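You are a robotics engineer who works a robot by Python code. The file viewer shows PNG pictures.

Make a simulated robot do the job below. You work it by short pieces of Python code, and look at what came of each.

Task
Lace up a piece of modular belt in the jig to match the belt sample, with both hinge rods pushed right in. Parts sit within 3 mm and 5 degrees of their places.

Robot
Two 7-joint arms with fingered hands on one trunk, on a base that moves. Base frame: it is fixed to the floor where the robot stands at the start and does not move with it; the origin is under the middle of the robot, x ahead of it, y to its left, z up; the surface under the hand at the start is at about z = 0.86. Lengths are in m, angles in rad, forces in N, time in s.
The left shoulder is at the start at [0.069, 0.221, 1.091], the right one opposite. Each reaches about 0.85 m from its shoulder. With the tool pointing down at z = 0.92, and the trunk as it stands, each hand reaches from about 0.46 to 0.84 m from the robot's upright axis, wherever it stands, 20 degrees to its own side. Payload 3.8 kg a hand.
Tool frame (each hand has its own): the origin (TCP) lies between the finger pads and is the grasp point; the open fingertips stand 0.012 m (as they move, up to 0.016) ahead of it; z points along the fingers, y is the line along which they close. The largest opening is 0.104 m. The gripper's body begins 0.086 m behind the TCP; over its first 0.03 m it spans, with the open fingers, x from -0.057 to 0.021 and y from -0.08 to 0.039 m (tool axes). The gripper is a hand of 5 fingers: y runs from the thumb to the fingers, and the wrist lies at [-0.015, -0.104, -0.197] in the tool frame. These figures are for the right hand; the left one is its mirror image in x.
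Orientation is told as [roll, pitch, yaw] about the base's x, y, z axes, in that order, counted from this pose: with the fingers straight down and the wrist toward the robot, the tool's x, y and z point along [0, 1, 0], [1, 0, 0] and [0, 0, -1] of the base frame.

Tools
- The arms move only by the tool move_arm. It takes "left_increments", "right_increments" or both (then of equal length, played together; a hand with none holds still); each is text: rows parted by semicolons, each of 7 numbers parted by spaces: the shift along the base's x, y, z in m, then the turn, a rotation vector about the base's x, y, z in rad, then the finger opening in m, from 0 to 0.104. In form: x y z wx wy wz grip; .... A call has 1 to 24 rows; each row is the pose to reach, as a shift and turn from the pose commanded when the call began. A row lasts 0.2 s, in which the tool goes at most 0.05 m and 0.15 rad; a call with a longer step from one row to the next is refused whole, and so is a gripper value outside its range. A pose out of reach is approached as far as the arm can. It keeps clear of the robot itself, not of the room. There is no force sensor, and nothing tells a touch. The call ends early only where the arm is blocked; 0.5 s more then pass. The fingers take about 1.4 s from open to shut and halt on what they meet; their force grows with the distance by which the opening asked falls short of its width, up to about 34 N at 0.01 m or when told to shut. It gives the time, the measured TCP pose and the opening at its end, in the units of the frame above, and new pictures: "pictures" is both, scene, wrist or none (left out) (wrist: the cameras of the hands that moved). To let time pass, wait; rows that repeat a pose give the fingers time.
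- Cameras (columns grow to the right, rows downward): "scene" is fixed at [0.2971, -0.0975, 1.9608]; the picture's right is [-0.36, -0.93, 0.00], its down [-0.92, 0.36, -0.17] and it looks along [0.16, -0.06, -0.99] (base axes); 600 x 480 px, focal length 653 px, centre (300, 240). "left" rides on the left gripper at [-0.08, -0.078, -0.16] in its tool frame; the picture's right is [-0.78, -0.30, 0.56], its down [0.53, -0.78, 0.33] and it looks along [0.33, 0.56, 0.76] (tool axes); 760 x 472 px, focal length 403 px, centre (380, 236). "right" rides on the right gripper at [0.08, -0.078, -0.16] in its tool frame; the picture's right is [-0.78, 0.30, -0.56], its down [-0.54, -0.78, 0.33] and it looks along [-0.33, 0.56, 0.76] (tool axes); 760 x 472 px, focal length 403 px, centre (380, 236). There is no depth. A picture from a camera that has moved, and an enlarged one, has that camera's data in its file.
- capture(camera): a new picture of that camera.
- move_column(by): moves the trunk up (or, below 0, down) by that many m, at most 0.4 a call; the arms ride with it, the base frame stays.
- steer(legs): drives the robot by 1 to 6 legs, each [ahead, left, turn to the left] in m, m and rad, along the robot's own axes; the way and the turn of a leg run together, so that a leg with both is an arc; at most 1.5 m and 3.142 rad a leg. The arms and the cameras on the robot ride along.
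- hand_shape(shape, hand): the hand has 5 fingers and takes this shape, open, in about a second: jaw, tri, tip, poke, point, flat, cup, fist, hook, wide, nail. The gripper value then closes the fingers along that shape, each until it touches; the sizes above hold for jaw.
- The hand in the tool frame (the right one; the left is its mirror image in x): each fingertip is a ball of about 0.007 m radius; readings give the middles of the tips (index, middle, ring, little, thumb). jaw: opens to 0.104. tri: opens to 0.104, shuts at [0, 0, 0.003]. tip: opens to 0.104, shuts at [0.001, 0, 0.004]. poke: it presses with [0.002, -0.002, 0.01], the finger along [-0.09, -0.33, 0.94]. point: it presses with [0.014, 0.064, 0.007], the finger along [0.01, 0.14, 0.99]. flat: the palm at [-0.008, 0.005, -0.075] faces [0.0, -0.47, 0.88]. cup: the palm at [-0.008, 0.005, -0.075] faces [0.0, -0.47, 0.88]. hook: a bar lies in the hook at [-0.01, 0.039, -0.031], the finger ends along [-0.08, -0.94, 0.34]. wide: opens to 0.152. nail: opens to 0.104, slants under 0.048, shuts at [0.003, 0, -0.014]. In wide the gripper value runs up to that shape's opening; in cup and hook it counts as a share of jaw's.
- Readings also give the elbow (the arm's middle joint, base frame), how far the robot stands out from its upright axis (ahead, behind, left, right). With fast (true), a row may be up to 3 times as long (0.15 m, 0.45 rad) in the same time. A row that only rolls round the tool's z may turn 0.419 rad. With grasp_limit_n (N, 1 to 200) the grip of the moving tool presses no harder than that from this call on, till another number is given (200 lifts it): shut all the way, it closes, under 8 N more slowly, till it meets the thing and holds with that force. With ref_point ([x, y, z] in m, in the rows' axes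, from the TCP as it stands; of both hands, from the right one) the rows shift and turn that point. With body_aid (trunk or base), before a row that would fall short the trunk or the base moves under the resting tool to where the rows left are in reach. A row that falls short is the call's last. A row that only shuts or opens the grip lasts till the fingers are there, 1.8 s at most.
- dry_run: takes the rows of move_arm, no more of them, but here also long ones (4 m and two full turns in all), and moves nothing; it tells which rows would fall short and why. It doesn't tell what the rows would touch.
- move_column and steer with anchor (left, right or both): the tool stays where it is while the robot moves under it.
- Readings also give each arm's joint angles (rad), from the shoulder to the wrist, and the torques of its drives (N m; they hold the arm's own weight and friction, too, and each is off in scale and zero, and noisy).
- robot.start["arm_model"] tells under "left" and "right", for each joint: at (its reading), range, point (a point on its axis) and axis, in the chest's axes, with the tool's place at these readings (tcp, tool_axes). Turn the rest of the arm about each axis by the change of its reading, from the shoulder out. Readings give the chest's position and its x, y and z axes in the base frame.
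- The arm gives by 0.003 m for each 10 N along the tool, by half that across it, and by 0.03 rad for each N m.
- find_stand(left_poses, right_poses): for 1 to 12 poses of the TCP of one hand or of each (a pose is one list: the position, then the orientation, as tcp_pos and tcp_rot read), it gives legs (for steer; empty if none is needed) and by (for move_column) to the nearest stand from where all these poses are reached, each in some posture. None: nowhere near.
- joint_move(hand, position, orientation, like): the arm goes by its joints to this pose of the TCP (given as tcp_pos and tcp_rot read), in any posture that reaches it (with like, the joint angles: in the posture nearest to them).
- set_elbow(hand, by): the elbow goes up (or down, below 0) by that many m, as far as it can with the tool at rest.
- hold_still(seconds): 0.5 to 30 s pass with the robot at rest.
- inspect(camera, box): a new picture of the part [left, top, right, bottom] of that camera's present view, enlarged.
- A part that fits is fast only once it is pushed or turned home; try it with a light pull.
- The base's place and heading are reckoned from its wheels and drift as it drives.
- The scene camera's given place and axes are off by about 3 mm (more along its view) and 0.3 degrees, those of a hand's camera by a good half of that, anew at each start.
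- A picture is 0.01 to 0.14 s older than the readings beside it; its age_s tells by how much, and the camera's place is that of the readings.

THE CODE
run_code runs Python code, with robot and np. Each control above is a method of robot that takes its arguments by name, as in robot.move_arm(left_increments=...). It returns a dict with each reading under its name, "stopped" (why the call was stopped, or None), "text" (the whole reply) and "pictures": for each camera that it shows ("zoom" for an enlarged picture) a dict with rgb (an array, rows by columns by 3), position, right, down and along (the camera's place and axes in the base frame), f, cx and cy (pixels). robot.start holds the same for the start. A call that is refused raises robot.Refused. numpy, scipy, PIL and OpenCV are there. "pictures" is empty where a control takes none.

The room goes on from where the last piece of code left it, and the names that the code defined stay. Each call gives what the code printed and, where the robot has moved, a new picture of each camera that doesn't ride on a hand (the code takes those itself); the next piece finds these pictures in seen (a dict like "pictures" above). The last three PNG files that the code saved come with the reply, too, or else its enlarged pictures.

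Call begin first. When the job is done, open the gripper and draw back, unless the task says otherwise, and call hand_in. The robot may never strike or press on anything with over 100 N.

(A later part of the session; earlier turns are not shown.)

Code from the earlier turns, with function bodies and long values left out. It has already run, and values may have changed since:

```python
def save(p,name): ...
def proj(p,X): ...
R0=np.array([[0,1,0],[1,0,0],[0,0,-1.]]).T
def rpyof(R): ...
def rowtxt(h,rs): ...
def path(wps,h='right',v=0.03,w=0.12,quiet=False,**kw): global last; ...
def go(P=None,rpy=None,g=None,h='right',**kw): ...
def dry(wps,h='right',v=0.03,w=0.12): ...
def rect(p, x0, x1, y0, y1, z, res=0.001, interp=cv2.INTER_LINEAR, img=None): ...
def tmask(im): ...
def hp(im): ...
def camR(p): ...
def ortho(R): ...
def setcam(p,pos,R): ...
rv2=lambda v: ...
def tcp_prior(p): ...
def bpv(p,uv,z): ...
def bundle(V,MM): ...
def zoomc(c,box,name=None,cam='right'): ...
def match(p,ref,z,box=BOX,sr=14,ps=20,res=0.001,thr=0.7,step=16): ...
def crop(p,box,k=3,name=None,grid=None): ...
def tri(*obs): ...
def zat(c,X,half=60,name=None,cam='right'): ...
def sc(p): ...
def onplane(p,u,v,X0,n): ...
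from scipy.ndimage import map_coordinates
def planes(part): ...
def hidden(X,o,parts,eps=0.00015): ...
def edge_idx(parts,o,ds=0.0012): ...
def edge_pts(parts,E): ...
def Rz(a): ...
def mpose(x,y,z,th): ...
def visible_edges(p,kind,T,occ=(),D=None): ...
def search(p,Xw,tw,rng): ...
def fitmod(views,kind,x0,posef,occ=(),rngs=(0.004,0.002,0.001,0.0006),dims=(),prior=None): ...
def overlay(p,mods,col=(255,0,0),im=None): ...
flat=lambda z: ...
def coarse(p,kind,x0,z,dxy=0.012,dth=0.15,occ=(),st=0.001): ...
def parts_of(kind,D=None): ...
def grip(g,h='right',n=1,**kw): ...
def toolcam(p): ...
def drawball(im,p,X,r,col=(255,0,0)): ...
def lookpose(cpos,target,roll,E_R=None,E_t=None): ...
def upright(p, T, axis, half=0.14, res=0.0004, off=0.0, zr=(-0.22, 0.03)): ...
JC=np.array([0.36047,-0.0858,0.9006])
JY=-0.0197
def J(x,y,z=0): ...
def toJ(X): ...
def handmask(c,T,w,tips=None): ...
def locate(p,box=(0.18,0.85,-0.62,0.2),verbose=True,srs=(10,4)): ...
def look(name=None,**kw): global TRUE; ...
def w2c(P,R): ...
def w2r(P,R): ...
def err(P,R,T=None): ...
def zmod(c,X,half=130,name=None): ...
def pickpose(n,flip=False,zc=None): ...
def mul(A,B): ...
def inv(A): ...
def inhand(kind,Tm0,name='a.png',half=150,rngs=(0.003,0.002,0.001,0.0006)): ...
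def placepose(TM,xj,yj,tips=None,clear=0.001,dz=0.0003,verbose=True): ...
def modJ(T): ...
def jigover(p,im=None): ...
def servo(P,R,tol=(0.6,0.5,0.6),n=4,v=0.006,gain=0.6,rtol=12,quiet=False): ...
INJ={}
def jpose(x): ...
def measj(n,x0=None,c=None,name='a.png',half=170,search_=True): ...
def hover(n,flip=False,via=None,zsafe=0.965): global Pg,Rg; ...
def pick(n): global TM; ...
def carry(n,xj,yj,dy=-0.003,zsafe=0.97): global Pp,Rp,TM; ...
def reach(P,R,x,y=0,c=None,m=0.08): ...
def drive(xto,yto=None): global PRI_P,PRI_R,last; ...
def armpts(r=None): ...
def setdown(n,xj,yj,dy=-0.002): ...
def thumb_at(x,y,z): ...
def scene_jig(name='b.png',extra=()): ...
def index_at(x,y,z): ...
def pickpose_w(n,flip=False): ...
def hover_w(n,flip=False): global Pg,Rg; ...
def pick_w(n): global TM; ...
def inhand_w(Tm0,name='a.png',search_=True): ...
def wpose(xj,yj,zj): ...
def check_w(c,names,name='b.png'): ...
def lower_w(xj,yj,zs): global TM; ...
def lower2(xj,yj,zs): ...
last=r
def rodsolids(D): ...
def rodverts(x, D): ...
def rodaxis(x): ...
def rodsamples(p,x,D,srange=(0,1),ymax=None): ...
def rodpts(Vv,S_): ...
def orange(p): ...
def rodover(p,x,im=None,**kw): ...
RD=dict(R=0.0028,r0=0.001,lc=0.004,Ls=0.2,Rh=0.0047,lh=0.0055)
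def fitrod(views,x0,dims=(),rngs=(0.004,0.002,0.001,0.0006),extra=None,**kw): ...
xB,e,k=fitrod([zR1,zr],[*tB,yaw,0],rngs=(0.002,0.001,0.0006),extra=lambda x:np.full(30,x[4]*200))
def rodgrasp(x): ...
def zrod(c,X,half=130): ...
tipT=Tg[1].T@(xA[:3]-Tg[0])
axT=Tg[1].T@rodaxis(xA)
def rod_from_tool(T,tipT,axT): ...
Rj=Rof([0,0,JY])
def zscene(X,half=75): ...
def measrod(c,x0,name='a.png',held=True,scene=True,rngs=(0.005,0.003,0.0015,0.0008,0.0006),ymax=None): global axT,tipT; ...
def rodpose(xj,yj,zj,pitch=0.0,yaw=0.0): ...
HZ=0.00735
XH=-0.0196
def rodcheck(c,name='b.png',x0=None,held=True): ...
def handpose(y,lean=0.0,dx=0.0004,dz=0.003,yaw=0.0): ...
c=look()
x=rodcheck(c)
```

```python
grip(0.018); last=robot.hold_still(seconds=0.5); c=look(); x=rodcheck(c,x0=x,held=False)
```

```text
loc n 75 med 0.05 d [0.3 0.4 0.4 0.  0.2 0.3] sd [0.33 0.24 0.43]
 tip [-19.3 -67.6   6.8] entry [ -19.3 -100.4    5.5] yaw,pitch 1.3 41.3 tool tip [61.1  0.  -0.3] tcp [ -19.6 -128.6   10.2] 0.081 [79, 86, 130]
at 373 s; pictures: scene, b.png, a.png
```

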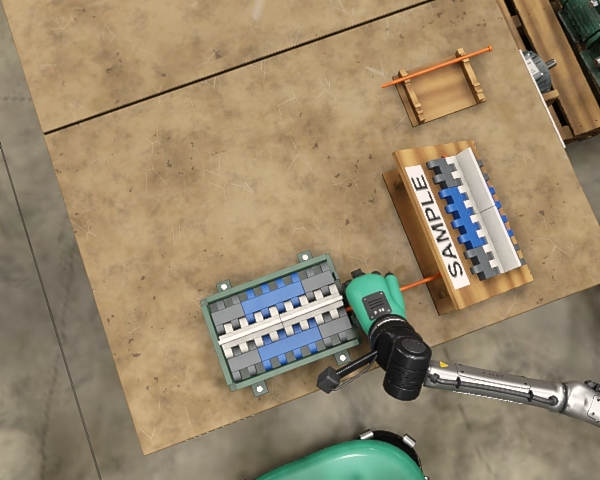

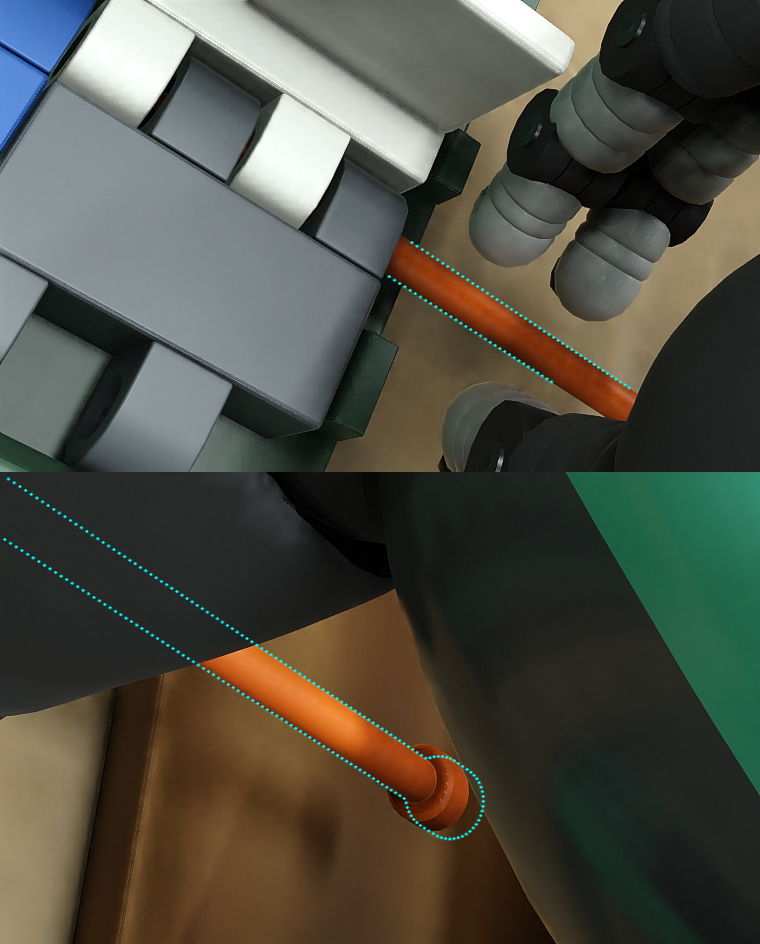

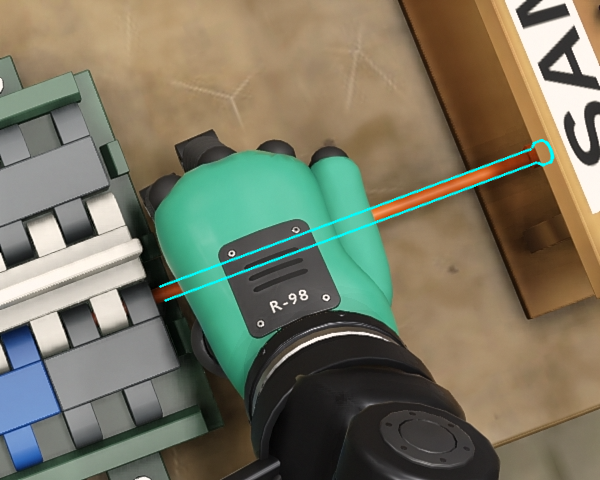

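```python
def freerod(c,x0,name='b.png',ze=0.0070):
    T=c['true']; a=rodaxis(x0)
    vs=[zrod(c,T[0]+[0,0.02,0],120)]; u,v=proj(c,x0[:3]+a*0.195)
    zh=zat(c,x0[:3]+a*0.19,80); zh['mask']=handmask(zh,T,last['right_opening']); vs.append(zh); vs.append(zscene(x0[:3]+a*0.13))
    def ex(x):
        a=rodaxis(x); ent=toJ(x[:3]+a*((J(0,-0.1)[1]-x[1])/a[1])); return np.r_[np.repeat((ent[2]-ze)*1e3*0.3,10),np.repeat((x[1]-x0[1])*1e3*0.05,4)]
    x,e,k=fitrod(vs,x0,rngs=(0.003,0.002,0.0012,0.0007),extra=ex,ymax=-0.190); a=rodaxis(x); ent=x[:3]+a*((J(0,-0.1)[1]-x[1])/a[1])
    print(' free: tip',(toJ(x[:3])*1e3).round(1),'entry',(toJ(ent)*1e3).round(1),'yaw,pitch',round((x[3]-JY)*1e3,1),round(x[4]*1e3,1),e,k)
    if name: save(np.vstack([rodover(vs[0],x,ymax=-0.19),rodover(vs[1],x)]),name); save(rodover(vs[2],x,ymax=-0.19),'a.png')
    return x
def at_rod(x,yj):
    a=rodaxis(x); G=x[:3]+a*((J(XH,yj)[1]-x[1])/a[1]); return G+[0.0003,0,0.0031],Rz(x[3])@R0
x=np.r_[J(-0.0198,-0.0632,0.0084),JY+0.002,0.04]
P,R=at_rod(x,-0.172); go(*w2c(P,R),v=0.008); c=look(); x=freerod(c,x)
```

```text
r at [ 0.3344 -0.262   0.9066] [-0.003  0.002 -0.028] open 0.0169 err mm [ 0.  -0.3  0.4] [-0.     0.004 -0.001]
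 loc n 105 med 0.06 d [ 0.1  0.5  0.3 -0.4 -0.7  0.4] sd [0.14 0.12 0.26]
 free: tip [-19.5 -61.7   8.1] entry [ -19.4 -100.4    6.4] yaw,pitch 2.3 44.1 0.086 [162, 141]
at 375 s; pictures: scene, b.png, a.png
```

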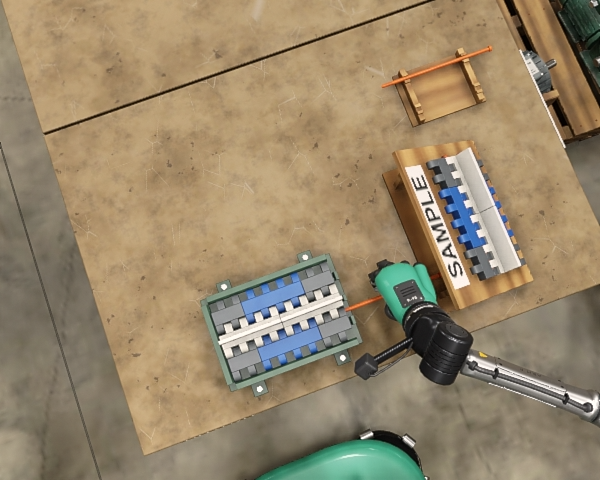

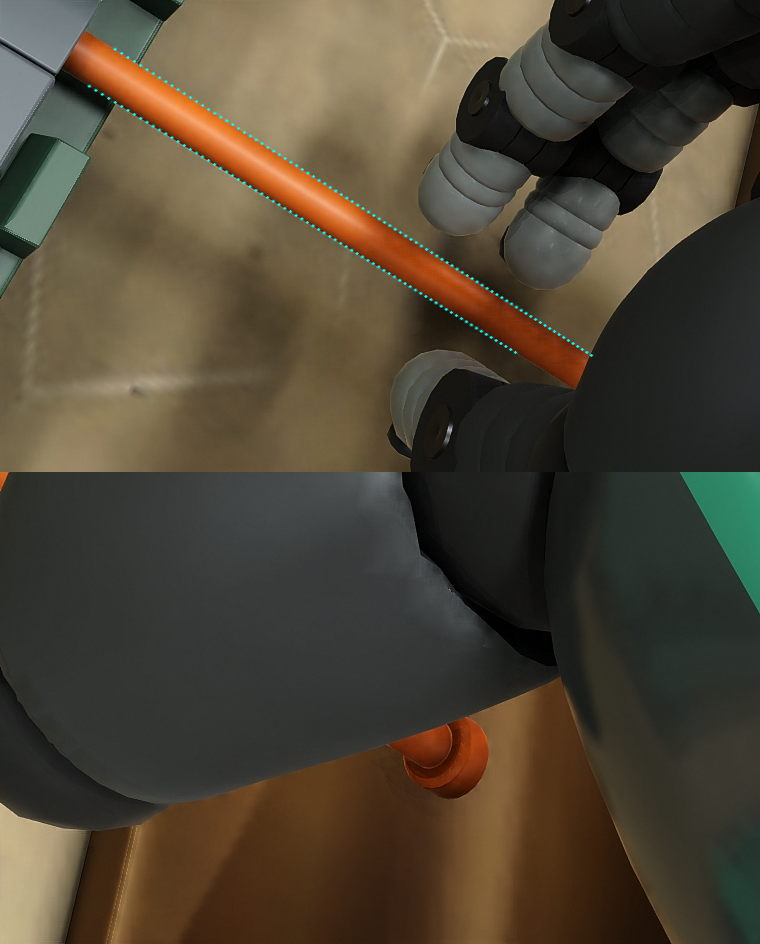

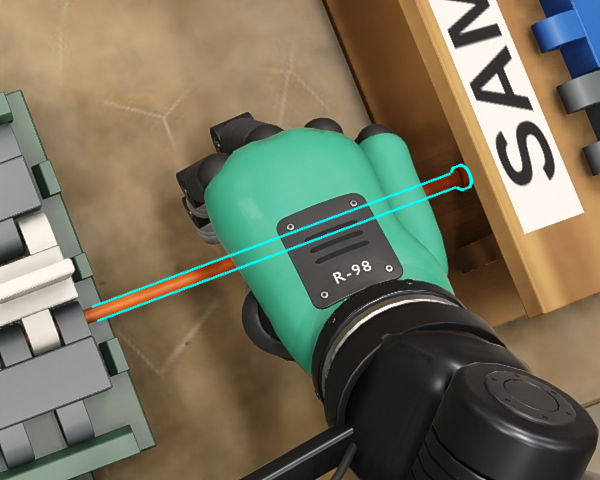

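```python
def regrasp(x,yj):
    global tipT,axT
    P,R=at_rod(x,yj); c=servo(P,R,n=3,tol=(0.6,2,0.6),v=0.003)
    T=c['true']; tipT=T[1].T@(x[:3]-T[0]); axT=T[1].T@rodaxis(x); grip(0.011); grip(0.0,grasp_limit_n=10); print(' open',last['right_opening'],(np.array(last['right_fingertips'])[[0,1,4]]*1e3).round(1).tolist())
def headscene(xprev,ytip,name='a.png'):
    """rod on the hinge line: find its axial place from the head in the scene picture"""
    x0=np.r_[J(XH,ytip,HZ),JY,0.0]; z=zscene(J(XH,-0.15,HZ),70); o=orange(z)['g'][...,0]/600
    ss=np.arange(0.10,0.30,0.0003); best=[]
    for dx in np.arange(-0.005,0.0051,0.001):
        uv=proj(z,np.array([J(XH+dx*(s-0.1)/0.15,-s,HZ) for s in ss]))-0.5; v=map_coordinates(o,[uv[:,1],uv[:,0]],order=1); best.append(v)
    v=np.max(best,0); on=np.where(v>0.215)[0]; ye=-ss[on.max()] if len(on) else None
    if name: save(z,name)
    print(' head end at y_j',None if ye is None else round(ye*1e3,1),'-> tip',None if ye is None else round((ye+RD['Ls']+RD['lh'])*1e3,1),' expected',round(ytip*1e3,1)); return ye
def stroke(ys,lean=-0.03,dz=0.0028):
    for y in ys:
        go(*w2c(*handpose(y,lean,dz=dz)),v=0.003,quiet=True); c=look(verbose=False); tj=toJ(c['true'][0]); print('tcp',(tj*1e3).round(1)); headscene(None,tj[1]+tipT[0])
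    return c
regrasp(x,-0.172)
c=stroke([-0.171,-0.160,-0.149,-0.138,-0.128]); z=zrod(c,J(XH,-0.08,0.01),190); save(z,'b.png')
```

```text
servo 2 err [-0.25 -0.15  0.65] [ 3.5 -2.7  1.9]
 open 0.0028 [[9.2, 8.1, 4.2], [-8.2, 8.0, 3.8], [-0.2, -9.2, 3.1]]
tcp [ -18.6 -171.2    9.2]
 head end at y_j -266.5 -> tip -60.2  expected -60.8
tcp [ -18.8 -159.5    9.7]
 head end at y_j -258.1 -> tip -51.8  expected -49.1
tcp [ -19.7 -149.1   10.4]
 head end at y_j -248.8 -> tip -42.5  expected -38.7
tcp [ -19.  -137.3   10.7]
 head end at y_j -236.5 -> tip -30.2  expected -26.9
tcp [ -19.5 -128.5    9.6]
 head end at y_j -227.2 -> tip -20.9  expected -18.1
at 383 s; pictures: scene, a.png, b.png
```

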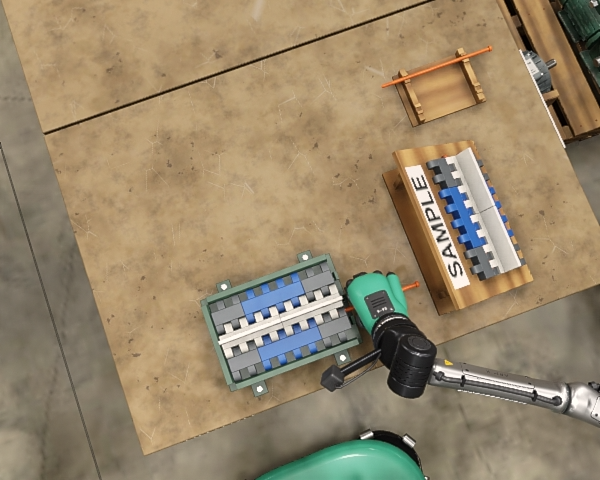

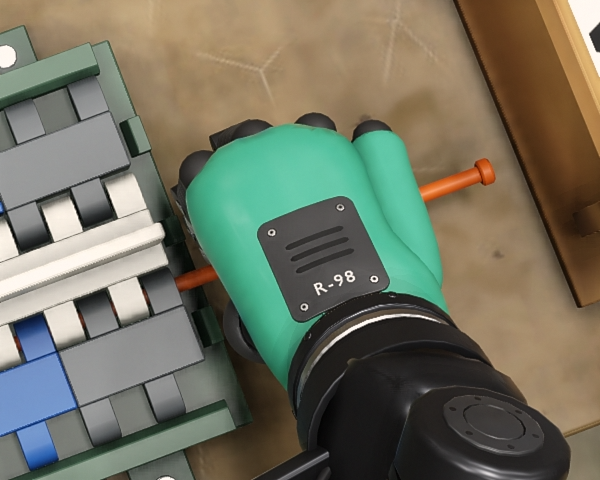

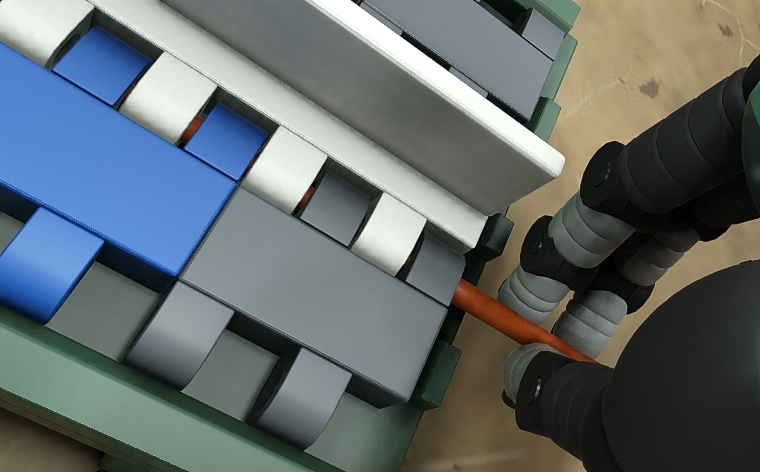

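```python
def restroke(ytip,y0,ys):
    grip(0.018); x=np.r_[J(XH,ytip,0.0076),JY,0.008]
    P,R=at_rod(x,y0); go(*w2c(P,R),v=0.008,quiet=True); c=look(verbose=False); x=freerod(c,x,name=None)
    x[1]=J(XH,ytip)[1]; regrasp(x,y0); c=stroke(ys,lean=0.0); z=zrod(c,J(XH,-0.06,0.01),220); save(z,'b.png'); return c
c=restroke(-0.0205,-0.172,[-0.161,-0.150,-0.139,-0.128])
```

```text
free: tip [-19.4 -20.6   7.8] entry [ -19.6 -100.4    6.3] yaw,pitch -2.9 18.9 0.058 [162, 48, 116]
 servo 2 err [-0.42  0.55 -0.1 ] [-3.5 -1.8  3.7]
 open 0.0019 [[8.6, 8.3, 3.5], [-7.9, 7.9, 4.3], [0.2, -7.9, 2.6]]
tcp [ -19.  -161.     9.7]
 head end at y_j -154.3 -> tip 52.0  expected -10.0
tcp [ -19.4 -149.5   10.1]
 head end at y_j -141.1 -> tip 65.2  expected 1.4
tcp [ -19.5 -140.1   11. ]
 head end at y_j -130.3 -> tip 76.0  expected 10.8
tcp [ -19.6 -127.5    9.4]
 head end at y_j -117.1 -> tip 89.2  expected 23.5
at 396 s; pictures: scene, a.png, b.png
```

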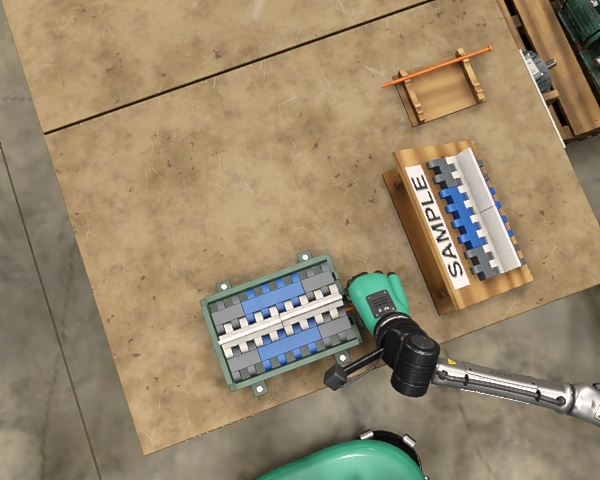

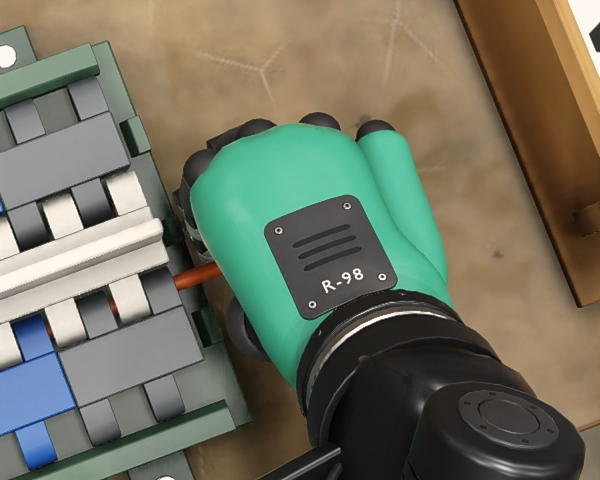

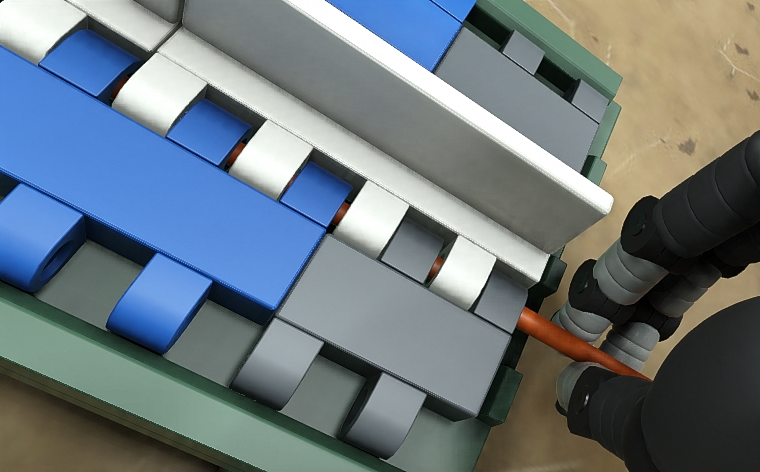

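```python
grip(0.02); go(*w2c(*handpose(-0.158,0.0)),v=0.008,quiet=True); c=look()
x=freerod(c,np.r_[J(XH,0.0235,0.0076),JY,0.005],name=None)
def scene_all(name='b.png',names=None):
    z=zscene(JC+[0,-0.02,0],90); out={}
    for n in names or INJ:
        occ=[(k[0],jpose(v)) for k,v in INJ.items() if k!=n]; xx,e,k=fitmod([z],n[0],INJ[n],jpose,occ=occ,rngs=(0.002,0.001,0.0006)); out[n]=xx
        nom=dict(g3=(38.1,76.2),b1=(38.1,0),g4=(38.1,-76.2),g2=(-38.1,76.2),b2=(-38.1,0),g1=(-38.1,-76.2),w1=(0,50.8),w2=(0,-50.8))[n]
        print(n,'off nominal',(xx[:2]*1e3-nom).round(2),'yaw',round(xx[2]*1e3,1),'res',round(e,2))
    INJ.update(out); save(crop(z,[0,0,600,480],2),name); return z
scene_all(); z=zrod(c,c['true'][0],150); save(rodover(z,x),'a.png')
```

```text
loc n 88 med 0.06 d [-1.1 -0.3  0.1 -0.2  0.9 -0.5] sd [0.22 0.17 0.34]
 free: tip [-20.2  23.1   8.7] entry [ -19.5 -100.4    6.7] yaw,pitch 5.7 16.1 0.074 [133, 103, 77]
g3 off nominal [0.27 0.89] yaw -1.3 res 0.11
b1 off nominal [0.22 1.29] yaw -0.2 res 0.16
g4 off nominal [0.09 1.5 ] yaw 11.3 res 0.17
g2 off nominal [0.15 0.87] yaw 1.7 res 0.07
b2 off nominal [0.19 1.33] yaw 1.6 res 0.13
g1 off nominal [0.44 1.49] yaw 0.1 res 0.1
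w1 off nominal [-0.58  1.05] yaw 0.1 res 0.16
w2 off nominal [-0.36  0.71] yaw 1.1 res 0.15
at 399 s; pictures: scene, b.png, a.png
```

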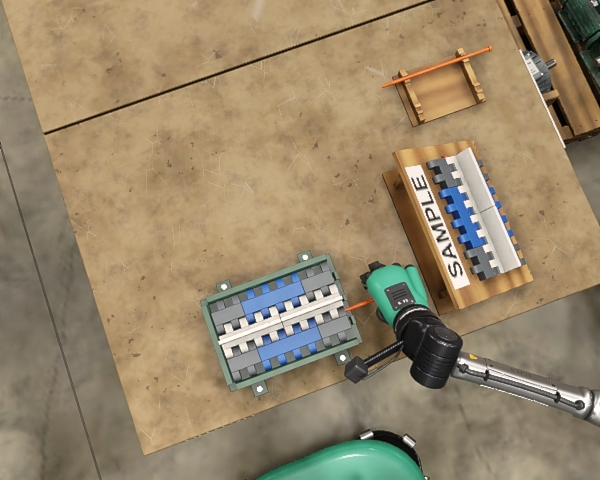

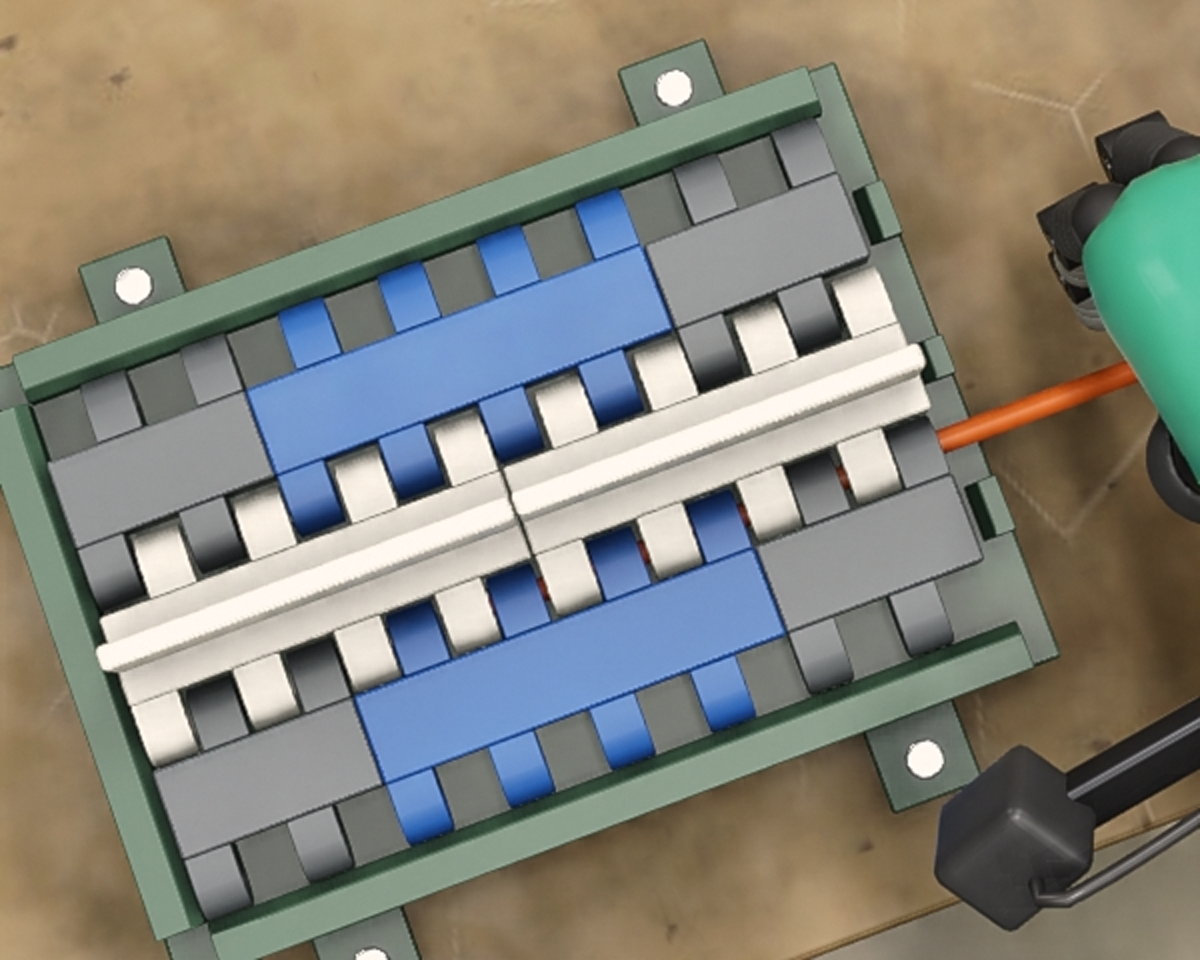

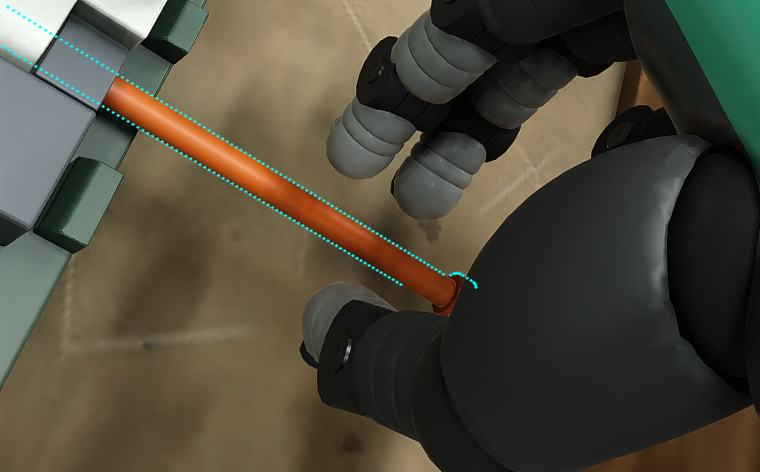

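```python
def stroke(ys,lean=0.0,dz=0.0028):
    for y in ys:
        go(*w2c(*handpose(y,lean,dz=dz)),v=0.003,quiet=True); c=look(verbose=False); tj=toJ(c['true'][0]); print('tcp',(tj*1e3).round(1))
    return c
XH=-0.0193
regrasp(x,-0.159); c=stroke([-0.149,-0.139,-0.128]); z=zrod(c,c['true'][0],150); save(z,'b.png')
grip(0.03); go(*w2c(*handpose(-0.150,0.0)),v=0.008,quiet=True); c=look()
x=freerod(c,np.r_[J(XH,0.055,0.0076),JY,0.003],name=None); z=zrod(c,c['true'][0],150); save(rodover(z,x),'a.png')
```

```text
servo 1 err [-0.49 -0.12  0.46] [ 2.9 -3.6  5.2]
 open 0.0002 [[9.4, 5.1, 5.2], [-9.3, 6.0, 4.4], [0.4, -9.5, 3.3]]
tcp [ -18.7 -148.8    9.8]
tcp [ -18.7 -139.2    9.9]
tcp [ -20.  -127.8   11. ]
 loc n 91 med 0.04 d [-0.2 -0.1 -0.1 -0.4  0.3 -0.7] sd [0.21 0.17 0.31]
 free: tip [-20.7  54.1   9.9] entry [ -19.6 -100.4    6.9] yaw,pitch 7.7 19.8 0.065 [120, 121, 62]
at 408 s; pictures: scene, b.png, a.png
```

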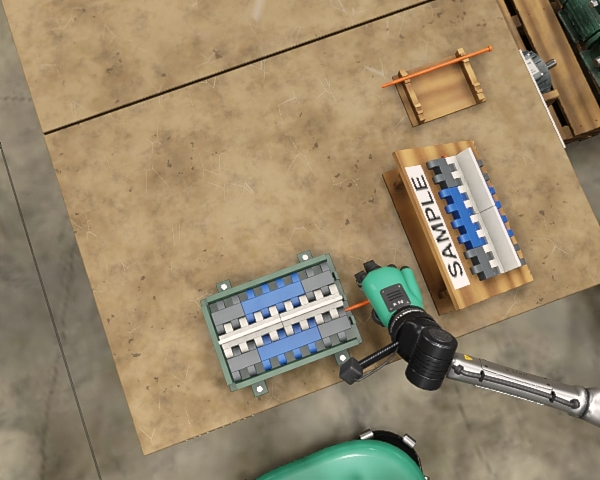

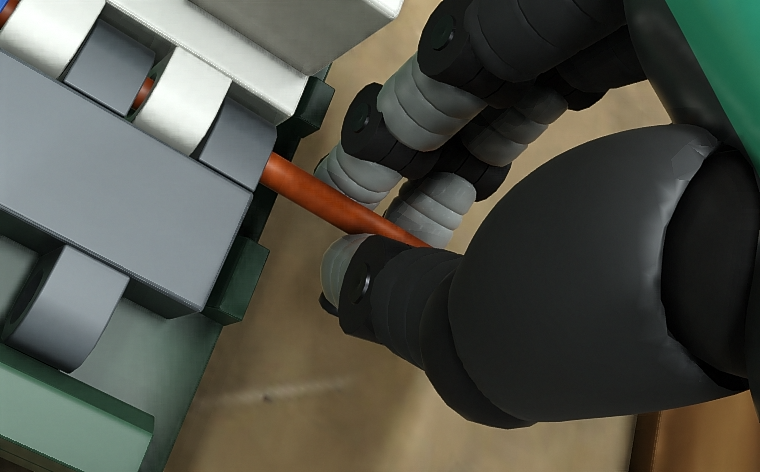

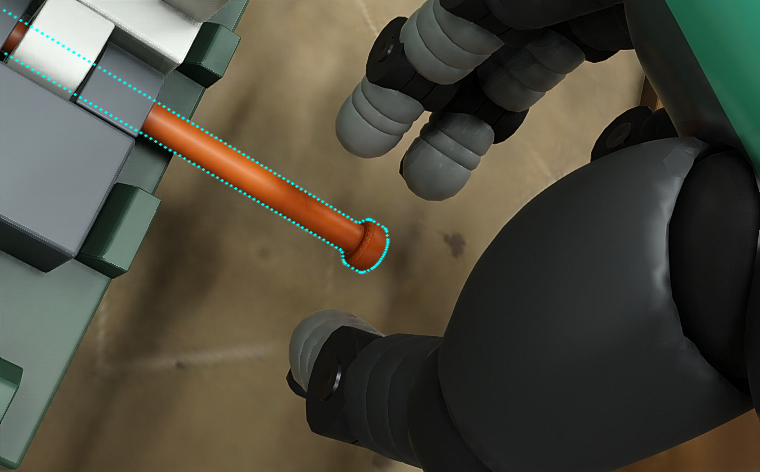

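```python
IX=np.array([0.0088,0.0372,0.0038])
def pushpose(yball,lean=0.0,z=0.0078,dx=0.0):
    R=Rz(JY)@rv2([lean,0,0])@R0; return J(XH+dx,yball,z)-R@IX,R
def ball(c): return toJ(c['true'][0]+c['true'][1]@IX)
def headpos(c,ytip,name='a.png'):
    x0=np.r_[J(XH,ytip,HZ),JY,0]; z=zrod(c,J(XH,ytip-0.2,HZ),80); best=None
    def ex(x):
        a=rodaxis(x); ent=toJ(x[:3]+a*((J(0,-0.1)[1]-x[1])/a[1])); return np.r_[np.repeat((ent[2]-0.007)*1e3,10),np.repeat((x[3]-JY)*200,10),np.repeat(x[4]*200,10)]
    z.pop('mask')
    for d in(0,-0.002,0.002,-0.004):
        x,e,k=fitrod([z],x0+[0,d,0,0,0],rngs=(0.002,0.0012,0.0007),extra=ex,ymax=-0.1855); s=sum(k)/(e+0.1)
        if best is None or s>best[0]: best=(s,x,e,k)
    _,x,e,k=best; yh=toJ(x[:3])[1]-RD['Ls']; print('  head shoulder y',round(yh*1e3,1),'end',round((yh-RD['lh'])*1e3,1),e,k)
    if name: save(rodover(z,x,ymax=-0.1855),name)
    return yh
go(*w2c(*handpose(-0.173,0.0)),0.03,v=0.008,quiet=True); grip(0.060)
go(*w2c(*pushpose(-0.1635)),v=0.008,quiet=True); look(verbose=False); c=servo(*pushpose(-0.1625),n=3,tol=(0.7,1,0.6)); print(ball(c)*1e3,np.array(last['right_fingertips'])[0]); save(zrod(c,J(XH,-0.15,HZ),100),'b.png')
for yb,ln in((-0.150,0.0),(-0.138,0.04),(-0.126,0.08),(-0.118,0.1)):
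    go(*w2c(*pushpose(yb,ln)),v=0.003,quiet=True); c=look(verbose=False); b=ball(c); print('ball',(b*1e3).round(1),np.array(last['right_fingertips'])[0]*1e3); headpos(c,b[1]+0.007+RD['Ls']+RD['lh'])
```

```text
servo 2 err [-1.15  0.63 -0.19] [-0.5  2.8  2.6]
[ -20.49772147 -161.79662043    7.50074332] [0.0088 0.0368 0.0041]
ball [ -19.1 -150.4    7.4] [ 7.8 37.4  3.5]
  head shoulder y -138.1 end -143.2 0.065 [114]
ball [ -18.7 -137.9    7.4] [ 7.8 37.4  3.5]
  head shoulder y -125.8 end -130.9 0.056 [89]
ball [ -19.9 -126.5    7.9] [ 7.8 37.4  3.5]
  head shoulder y -114.6 end -119.8 0.035 [66]
ball [ -19.5 -117.5    7.5] [ 9.  37.8  4.3]
  head shoulder y -105.8 end -110.9 0.022 [46]
at 418 s; pictures: scene, b.png, a.png
```

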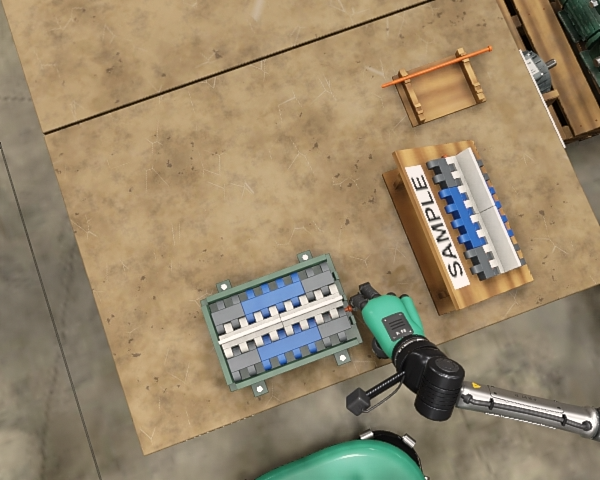

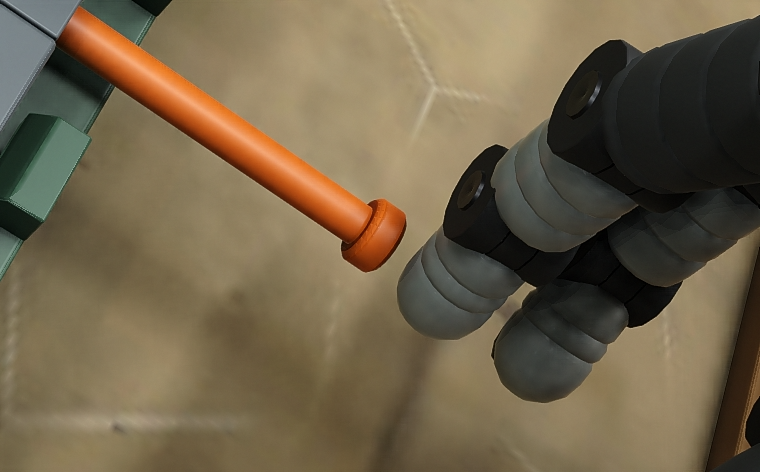

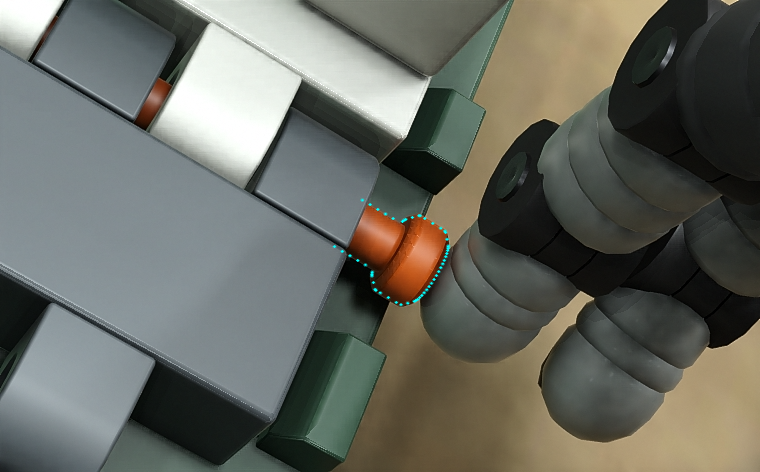

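```python
ims=[]
for yb in(-0.115,-0.113,-0.1115,-0.1105):
    go(*w2c(*pushpose(yb,0.1,z=0.0082)),v=0.001,quiet=True); c=look(verbose=False); b=ball(c); print('ball',(b*1e3).round(1),np.array(last['right_fingertips'])[0]*1e3,last['right_joint torques'])
    ims.append(zat(c,J(XH,-0.102,HZ),64)['rgb'])
save(np.vstack([np.hstack(ims[:2]),np.hstack(ims[2:])]),'a.png')
```

```text
ball [ -19.5 -115.2    8.5] [ 8.  36.8  3.9] [10.12, -0.21, 6.67, 0.56, -0.77, 0.33, 0.1]
ball [ -18.7 -113.     8.6] [ 8.  36.8  3.9] [10.5, -0.17, 6.99, 0.14, -0.49, 0.36, 0.0]
ball [ -19.6 -111.3    8.3] [ 8.  36.8  3.9] [9.56, 0.32, 6.84, 0.67, -0.69, 0.34, 0.07]
ball [ -19.1 -110.8    7.6] [ 8.  36.8  3.9] [9.85, -0.24, 6.81, -0.13, -0.77, 0.3, 0.12]
at 421 s; pictures: scene, a.png
```

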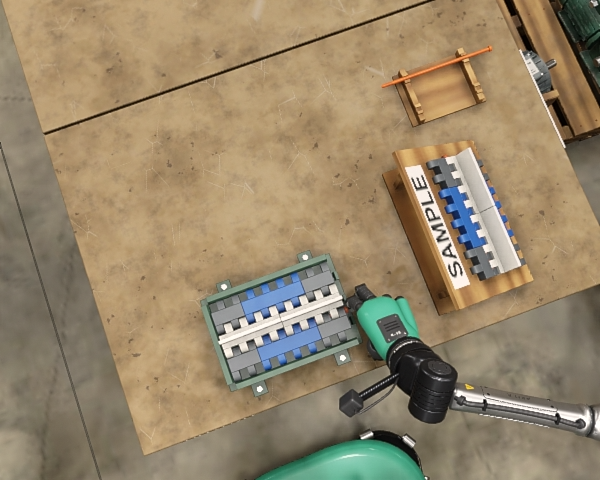

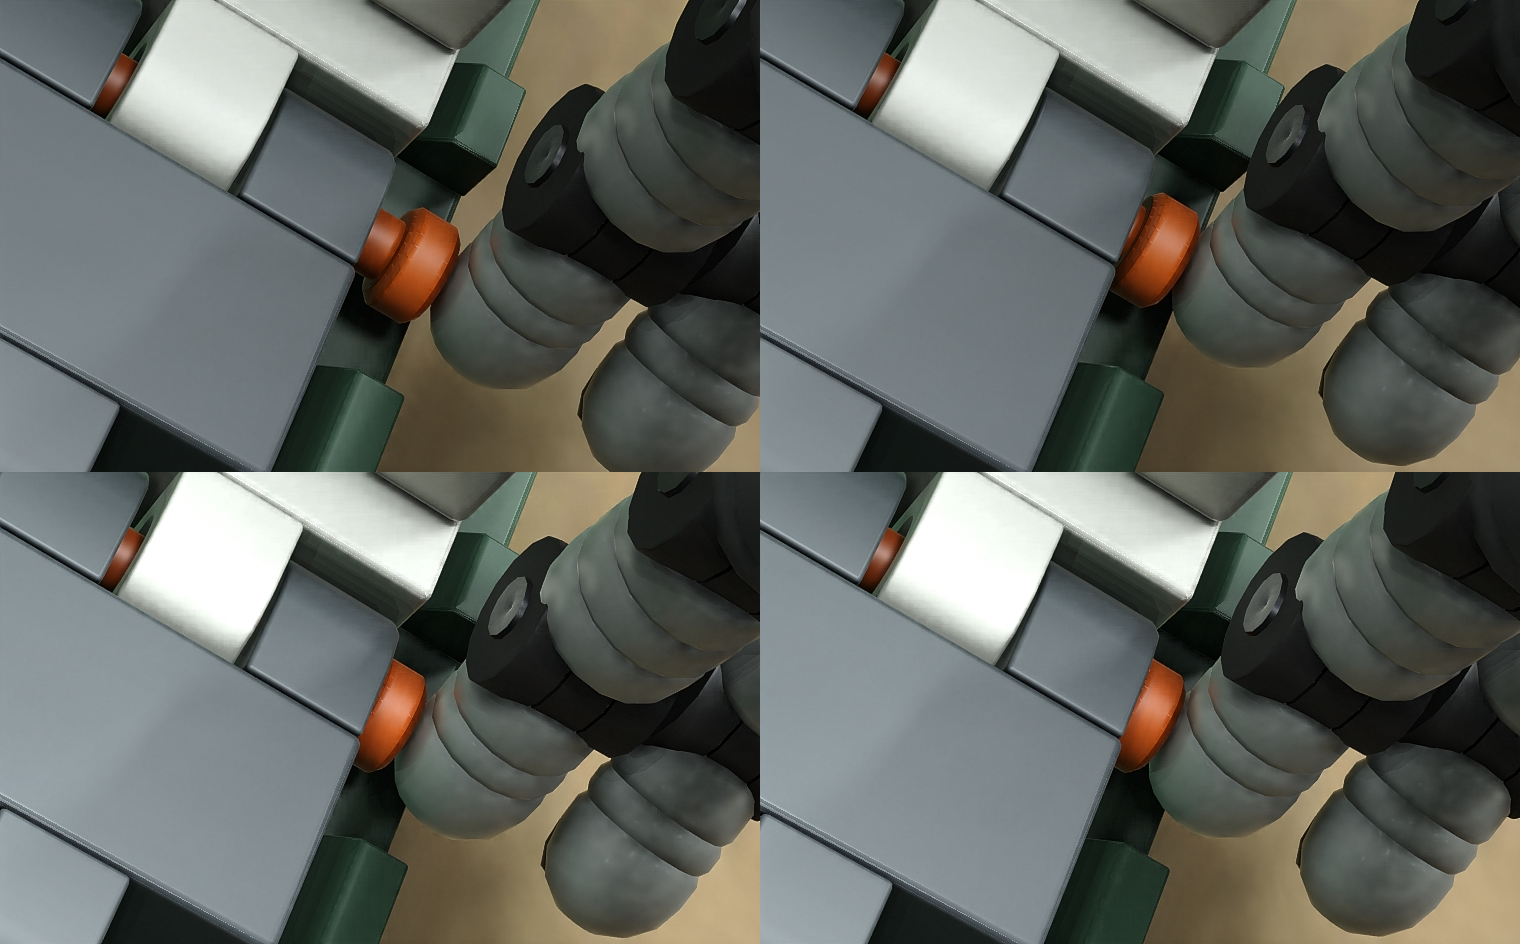

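```python
ims=ims[-1:]
for yb in(-0.1098,-0.1088):
    go(*w2c(*pushpose(yb,0.1,z=0.0088)),v=0.001,quiet=True); c=look(verbose=False); b=ball(c); print('ball',(b*1e3).round(1),np.array(last['right_fingertips'])[0]*1e3,last['right_joint torques'])
    ims.append(zat(c,J(XH,-0.102,HZ),64)['rgb'])
go(*w2c(*pushpose(-0.125,0.05,z=0.010)),v=0.004,quiet=True); go(*w2c(*handpose(-0.165,0.0,dz=0.03)),v=0.01,quiet=True); c=look(); ims.append(zat(c,J(XH,-0.102,HZ),64)['rgb'])
save(np.vstack([np.hstack(ims[:2]),np.hstack(ims[2:])]),'a.png'); headpos(c,0.102,name=None); scene_all();
```

```text
ball [ -19.5 -110.2   10.2] [ 8.  36.8  3.9] [10.32, 0.58, 7.14, 0.75, -0.54, 0.4, 0.11]
ball [ -19.2 -109.5    8.4] [ 8.  37.4  4. ] [9.88, -0.93, 6.63, 0.64, -0.37, 0.67, 0.09]
 loc n 108 med 0.05 d [ 0.1 -0.1  0.2  1.1 -0.6 -0.8] sd [0.09 0.12 0.24]
  head shoulder y -99.2 end -104.3 0.0 [32]
g3 off nominal [0.18 0.89] yaw -1.0 res 0.1
b1 off nominal [0.15 1.29] yaw 1.5 res 0.09
g4 off nominal [0.05 1.48] yaw 10.3 res 0.13
g2 off nominal [0.16 0.91] yaw 2.2 res 0.07
b2 off nominal [0.44 1.4 ] yaw 2.5 res 0.12
g1 off nominal [0.49 2.05] yaw 7.5 res 0.13
w1 off nominal [-0.11  1.02] yaw 6.0 res 0.13
w2 off nominal [-0.23  0.88] yaw 0.9 res 0.16
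at 425 s; pictures: scene, a.png, b.png
```

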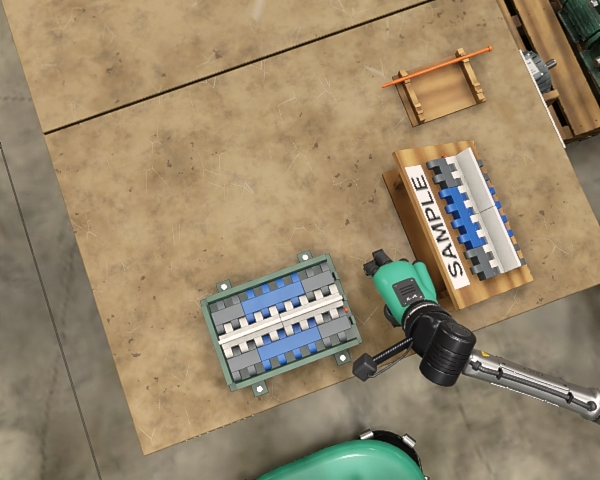

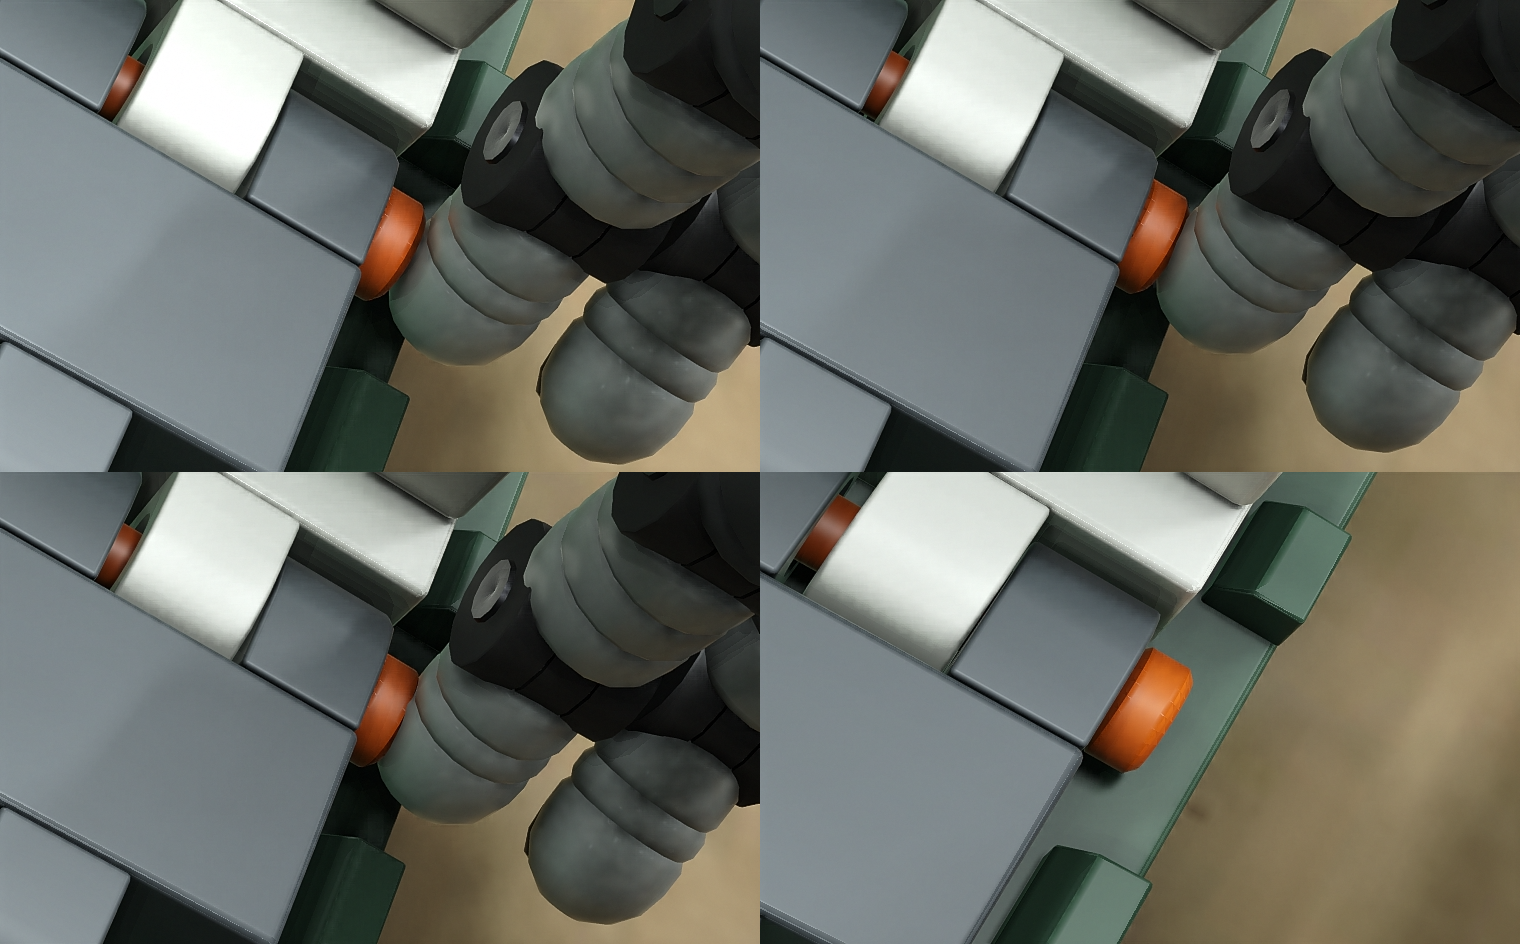

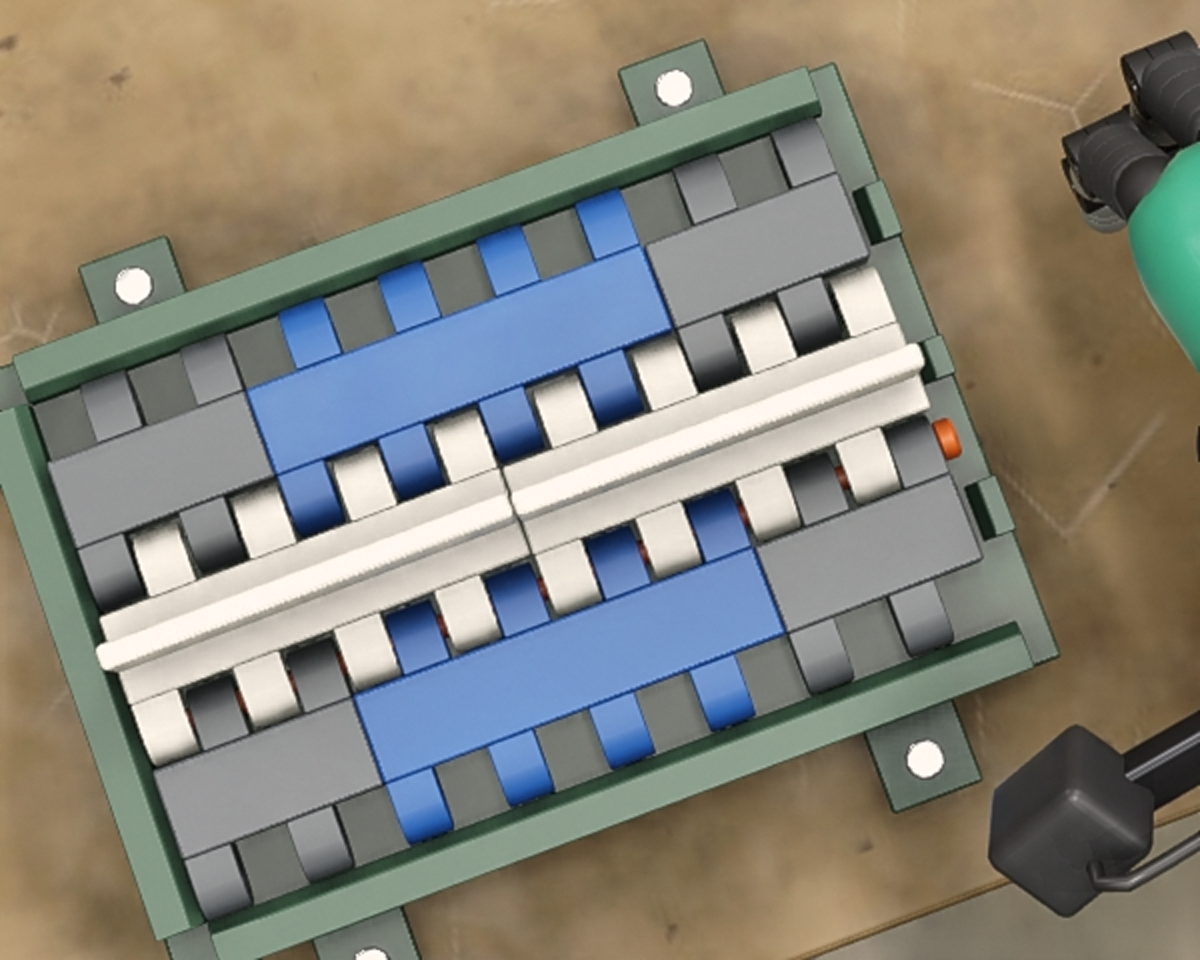

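```python
path([(*w2r([0.36,-0.235,0.99],Rj),0.025),(*w2r([0.5,-0.2,1.04],Rj),None)],v=0.02)
drive(-0.005)
Pg,Rg=rodgrasp(xB); Pr,Rr=w2r(Pg,Rg); wps=[(*w2r([0.62,-0.27,1.04],Rj),None),(Pr+[0,0,0.12],Rr,0.025),(Pr+[0,0,0.025],None,None)]; dry(wps+[(Pr,None,None)])
```

```text
r at [ 0.4968 -0.2066  1.0414] [-0.001 -0.001 -0.031] open 0.0236 err mm [-0.9 -0.   1.4] [-0.001 -0.001  0.001]
 loc n 267 med 0.08 d [ 2.7  1.8 -0.2 -0.   1.3  0.6] sd [0.17 0.15 0.11]
 base [-0.011, -0.0053, -0.019] OFF [2.4 1.7 0. ] 13.0 at tcp [ 5.1 10.3 -0.2]
every row is in reach
right fingertips at the last pose, as now bent (base frame): [[0.686, -0.459, 0.887], [0.685, -0.477, 0.887], [0.658, -0.493, 0.946], [0.656, -0.504, 0.952], [0.646, -0.467, 0.888]]
at 431 s; pictures: scene
```

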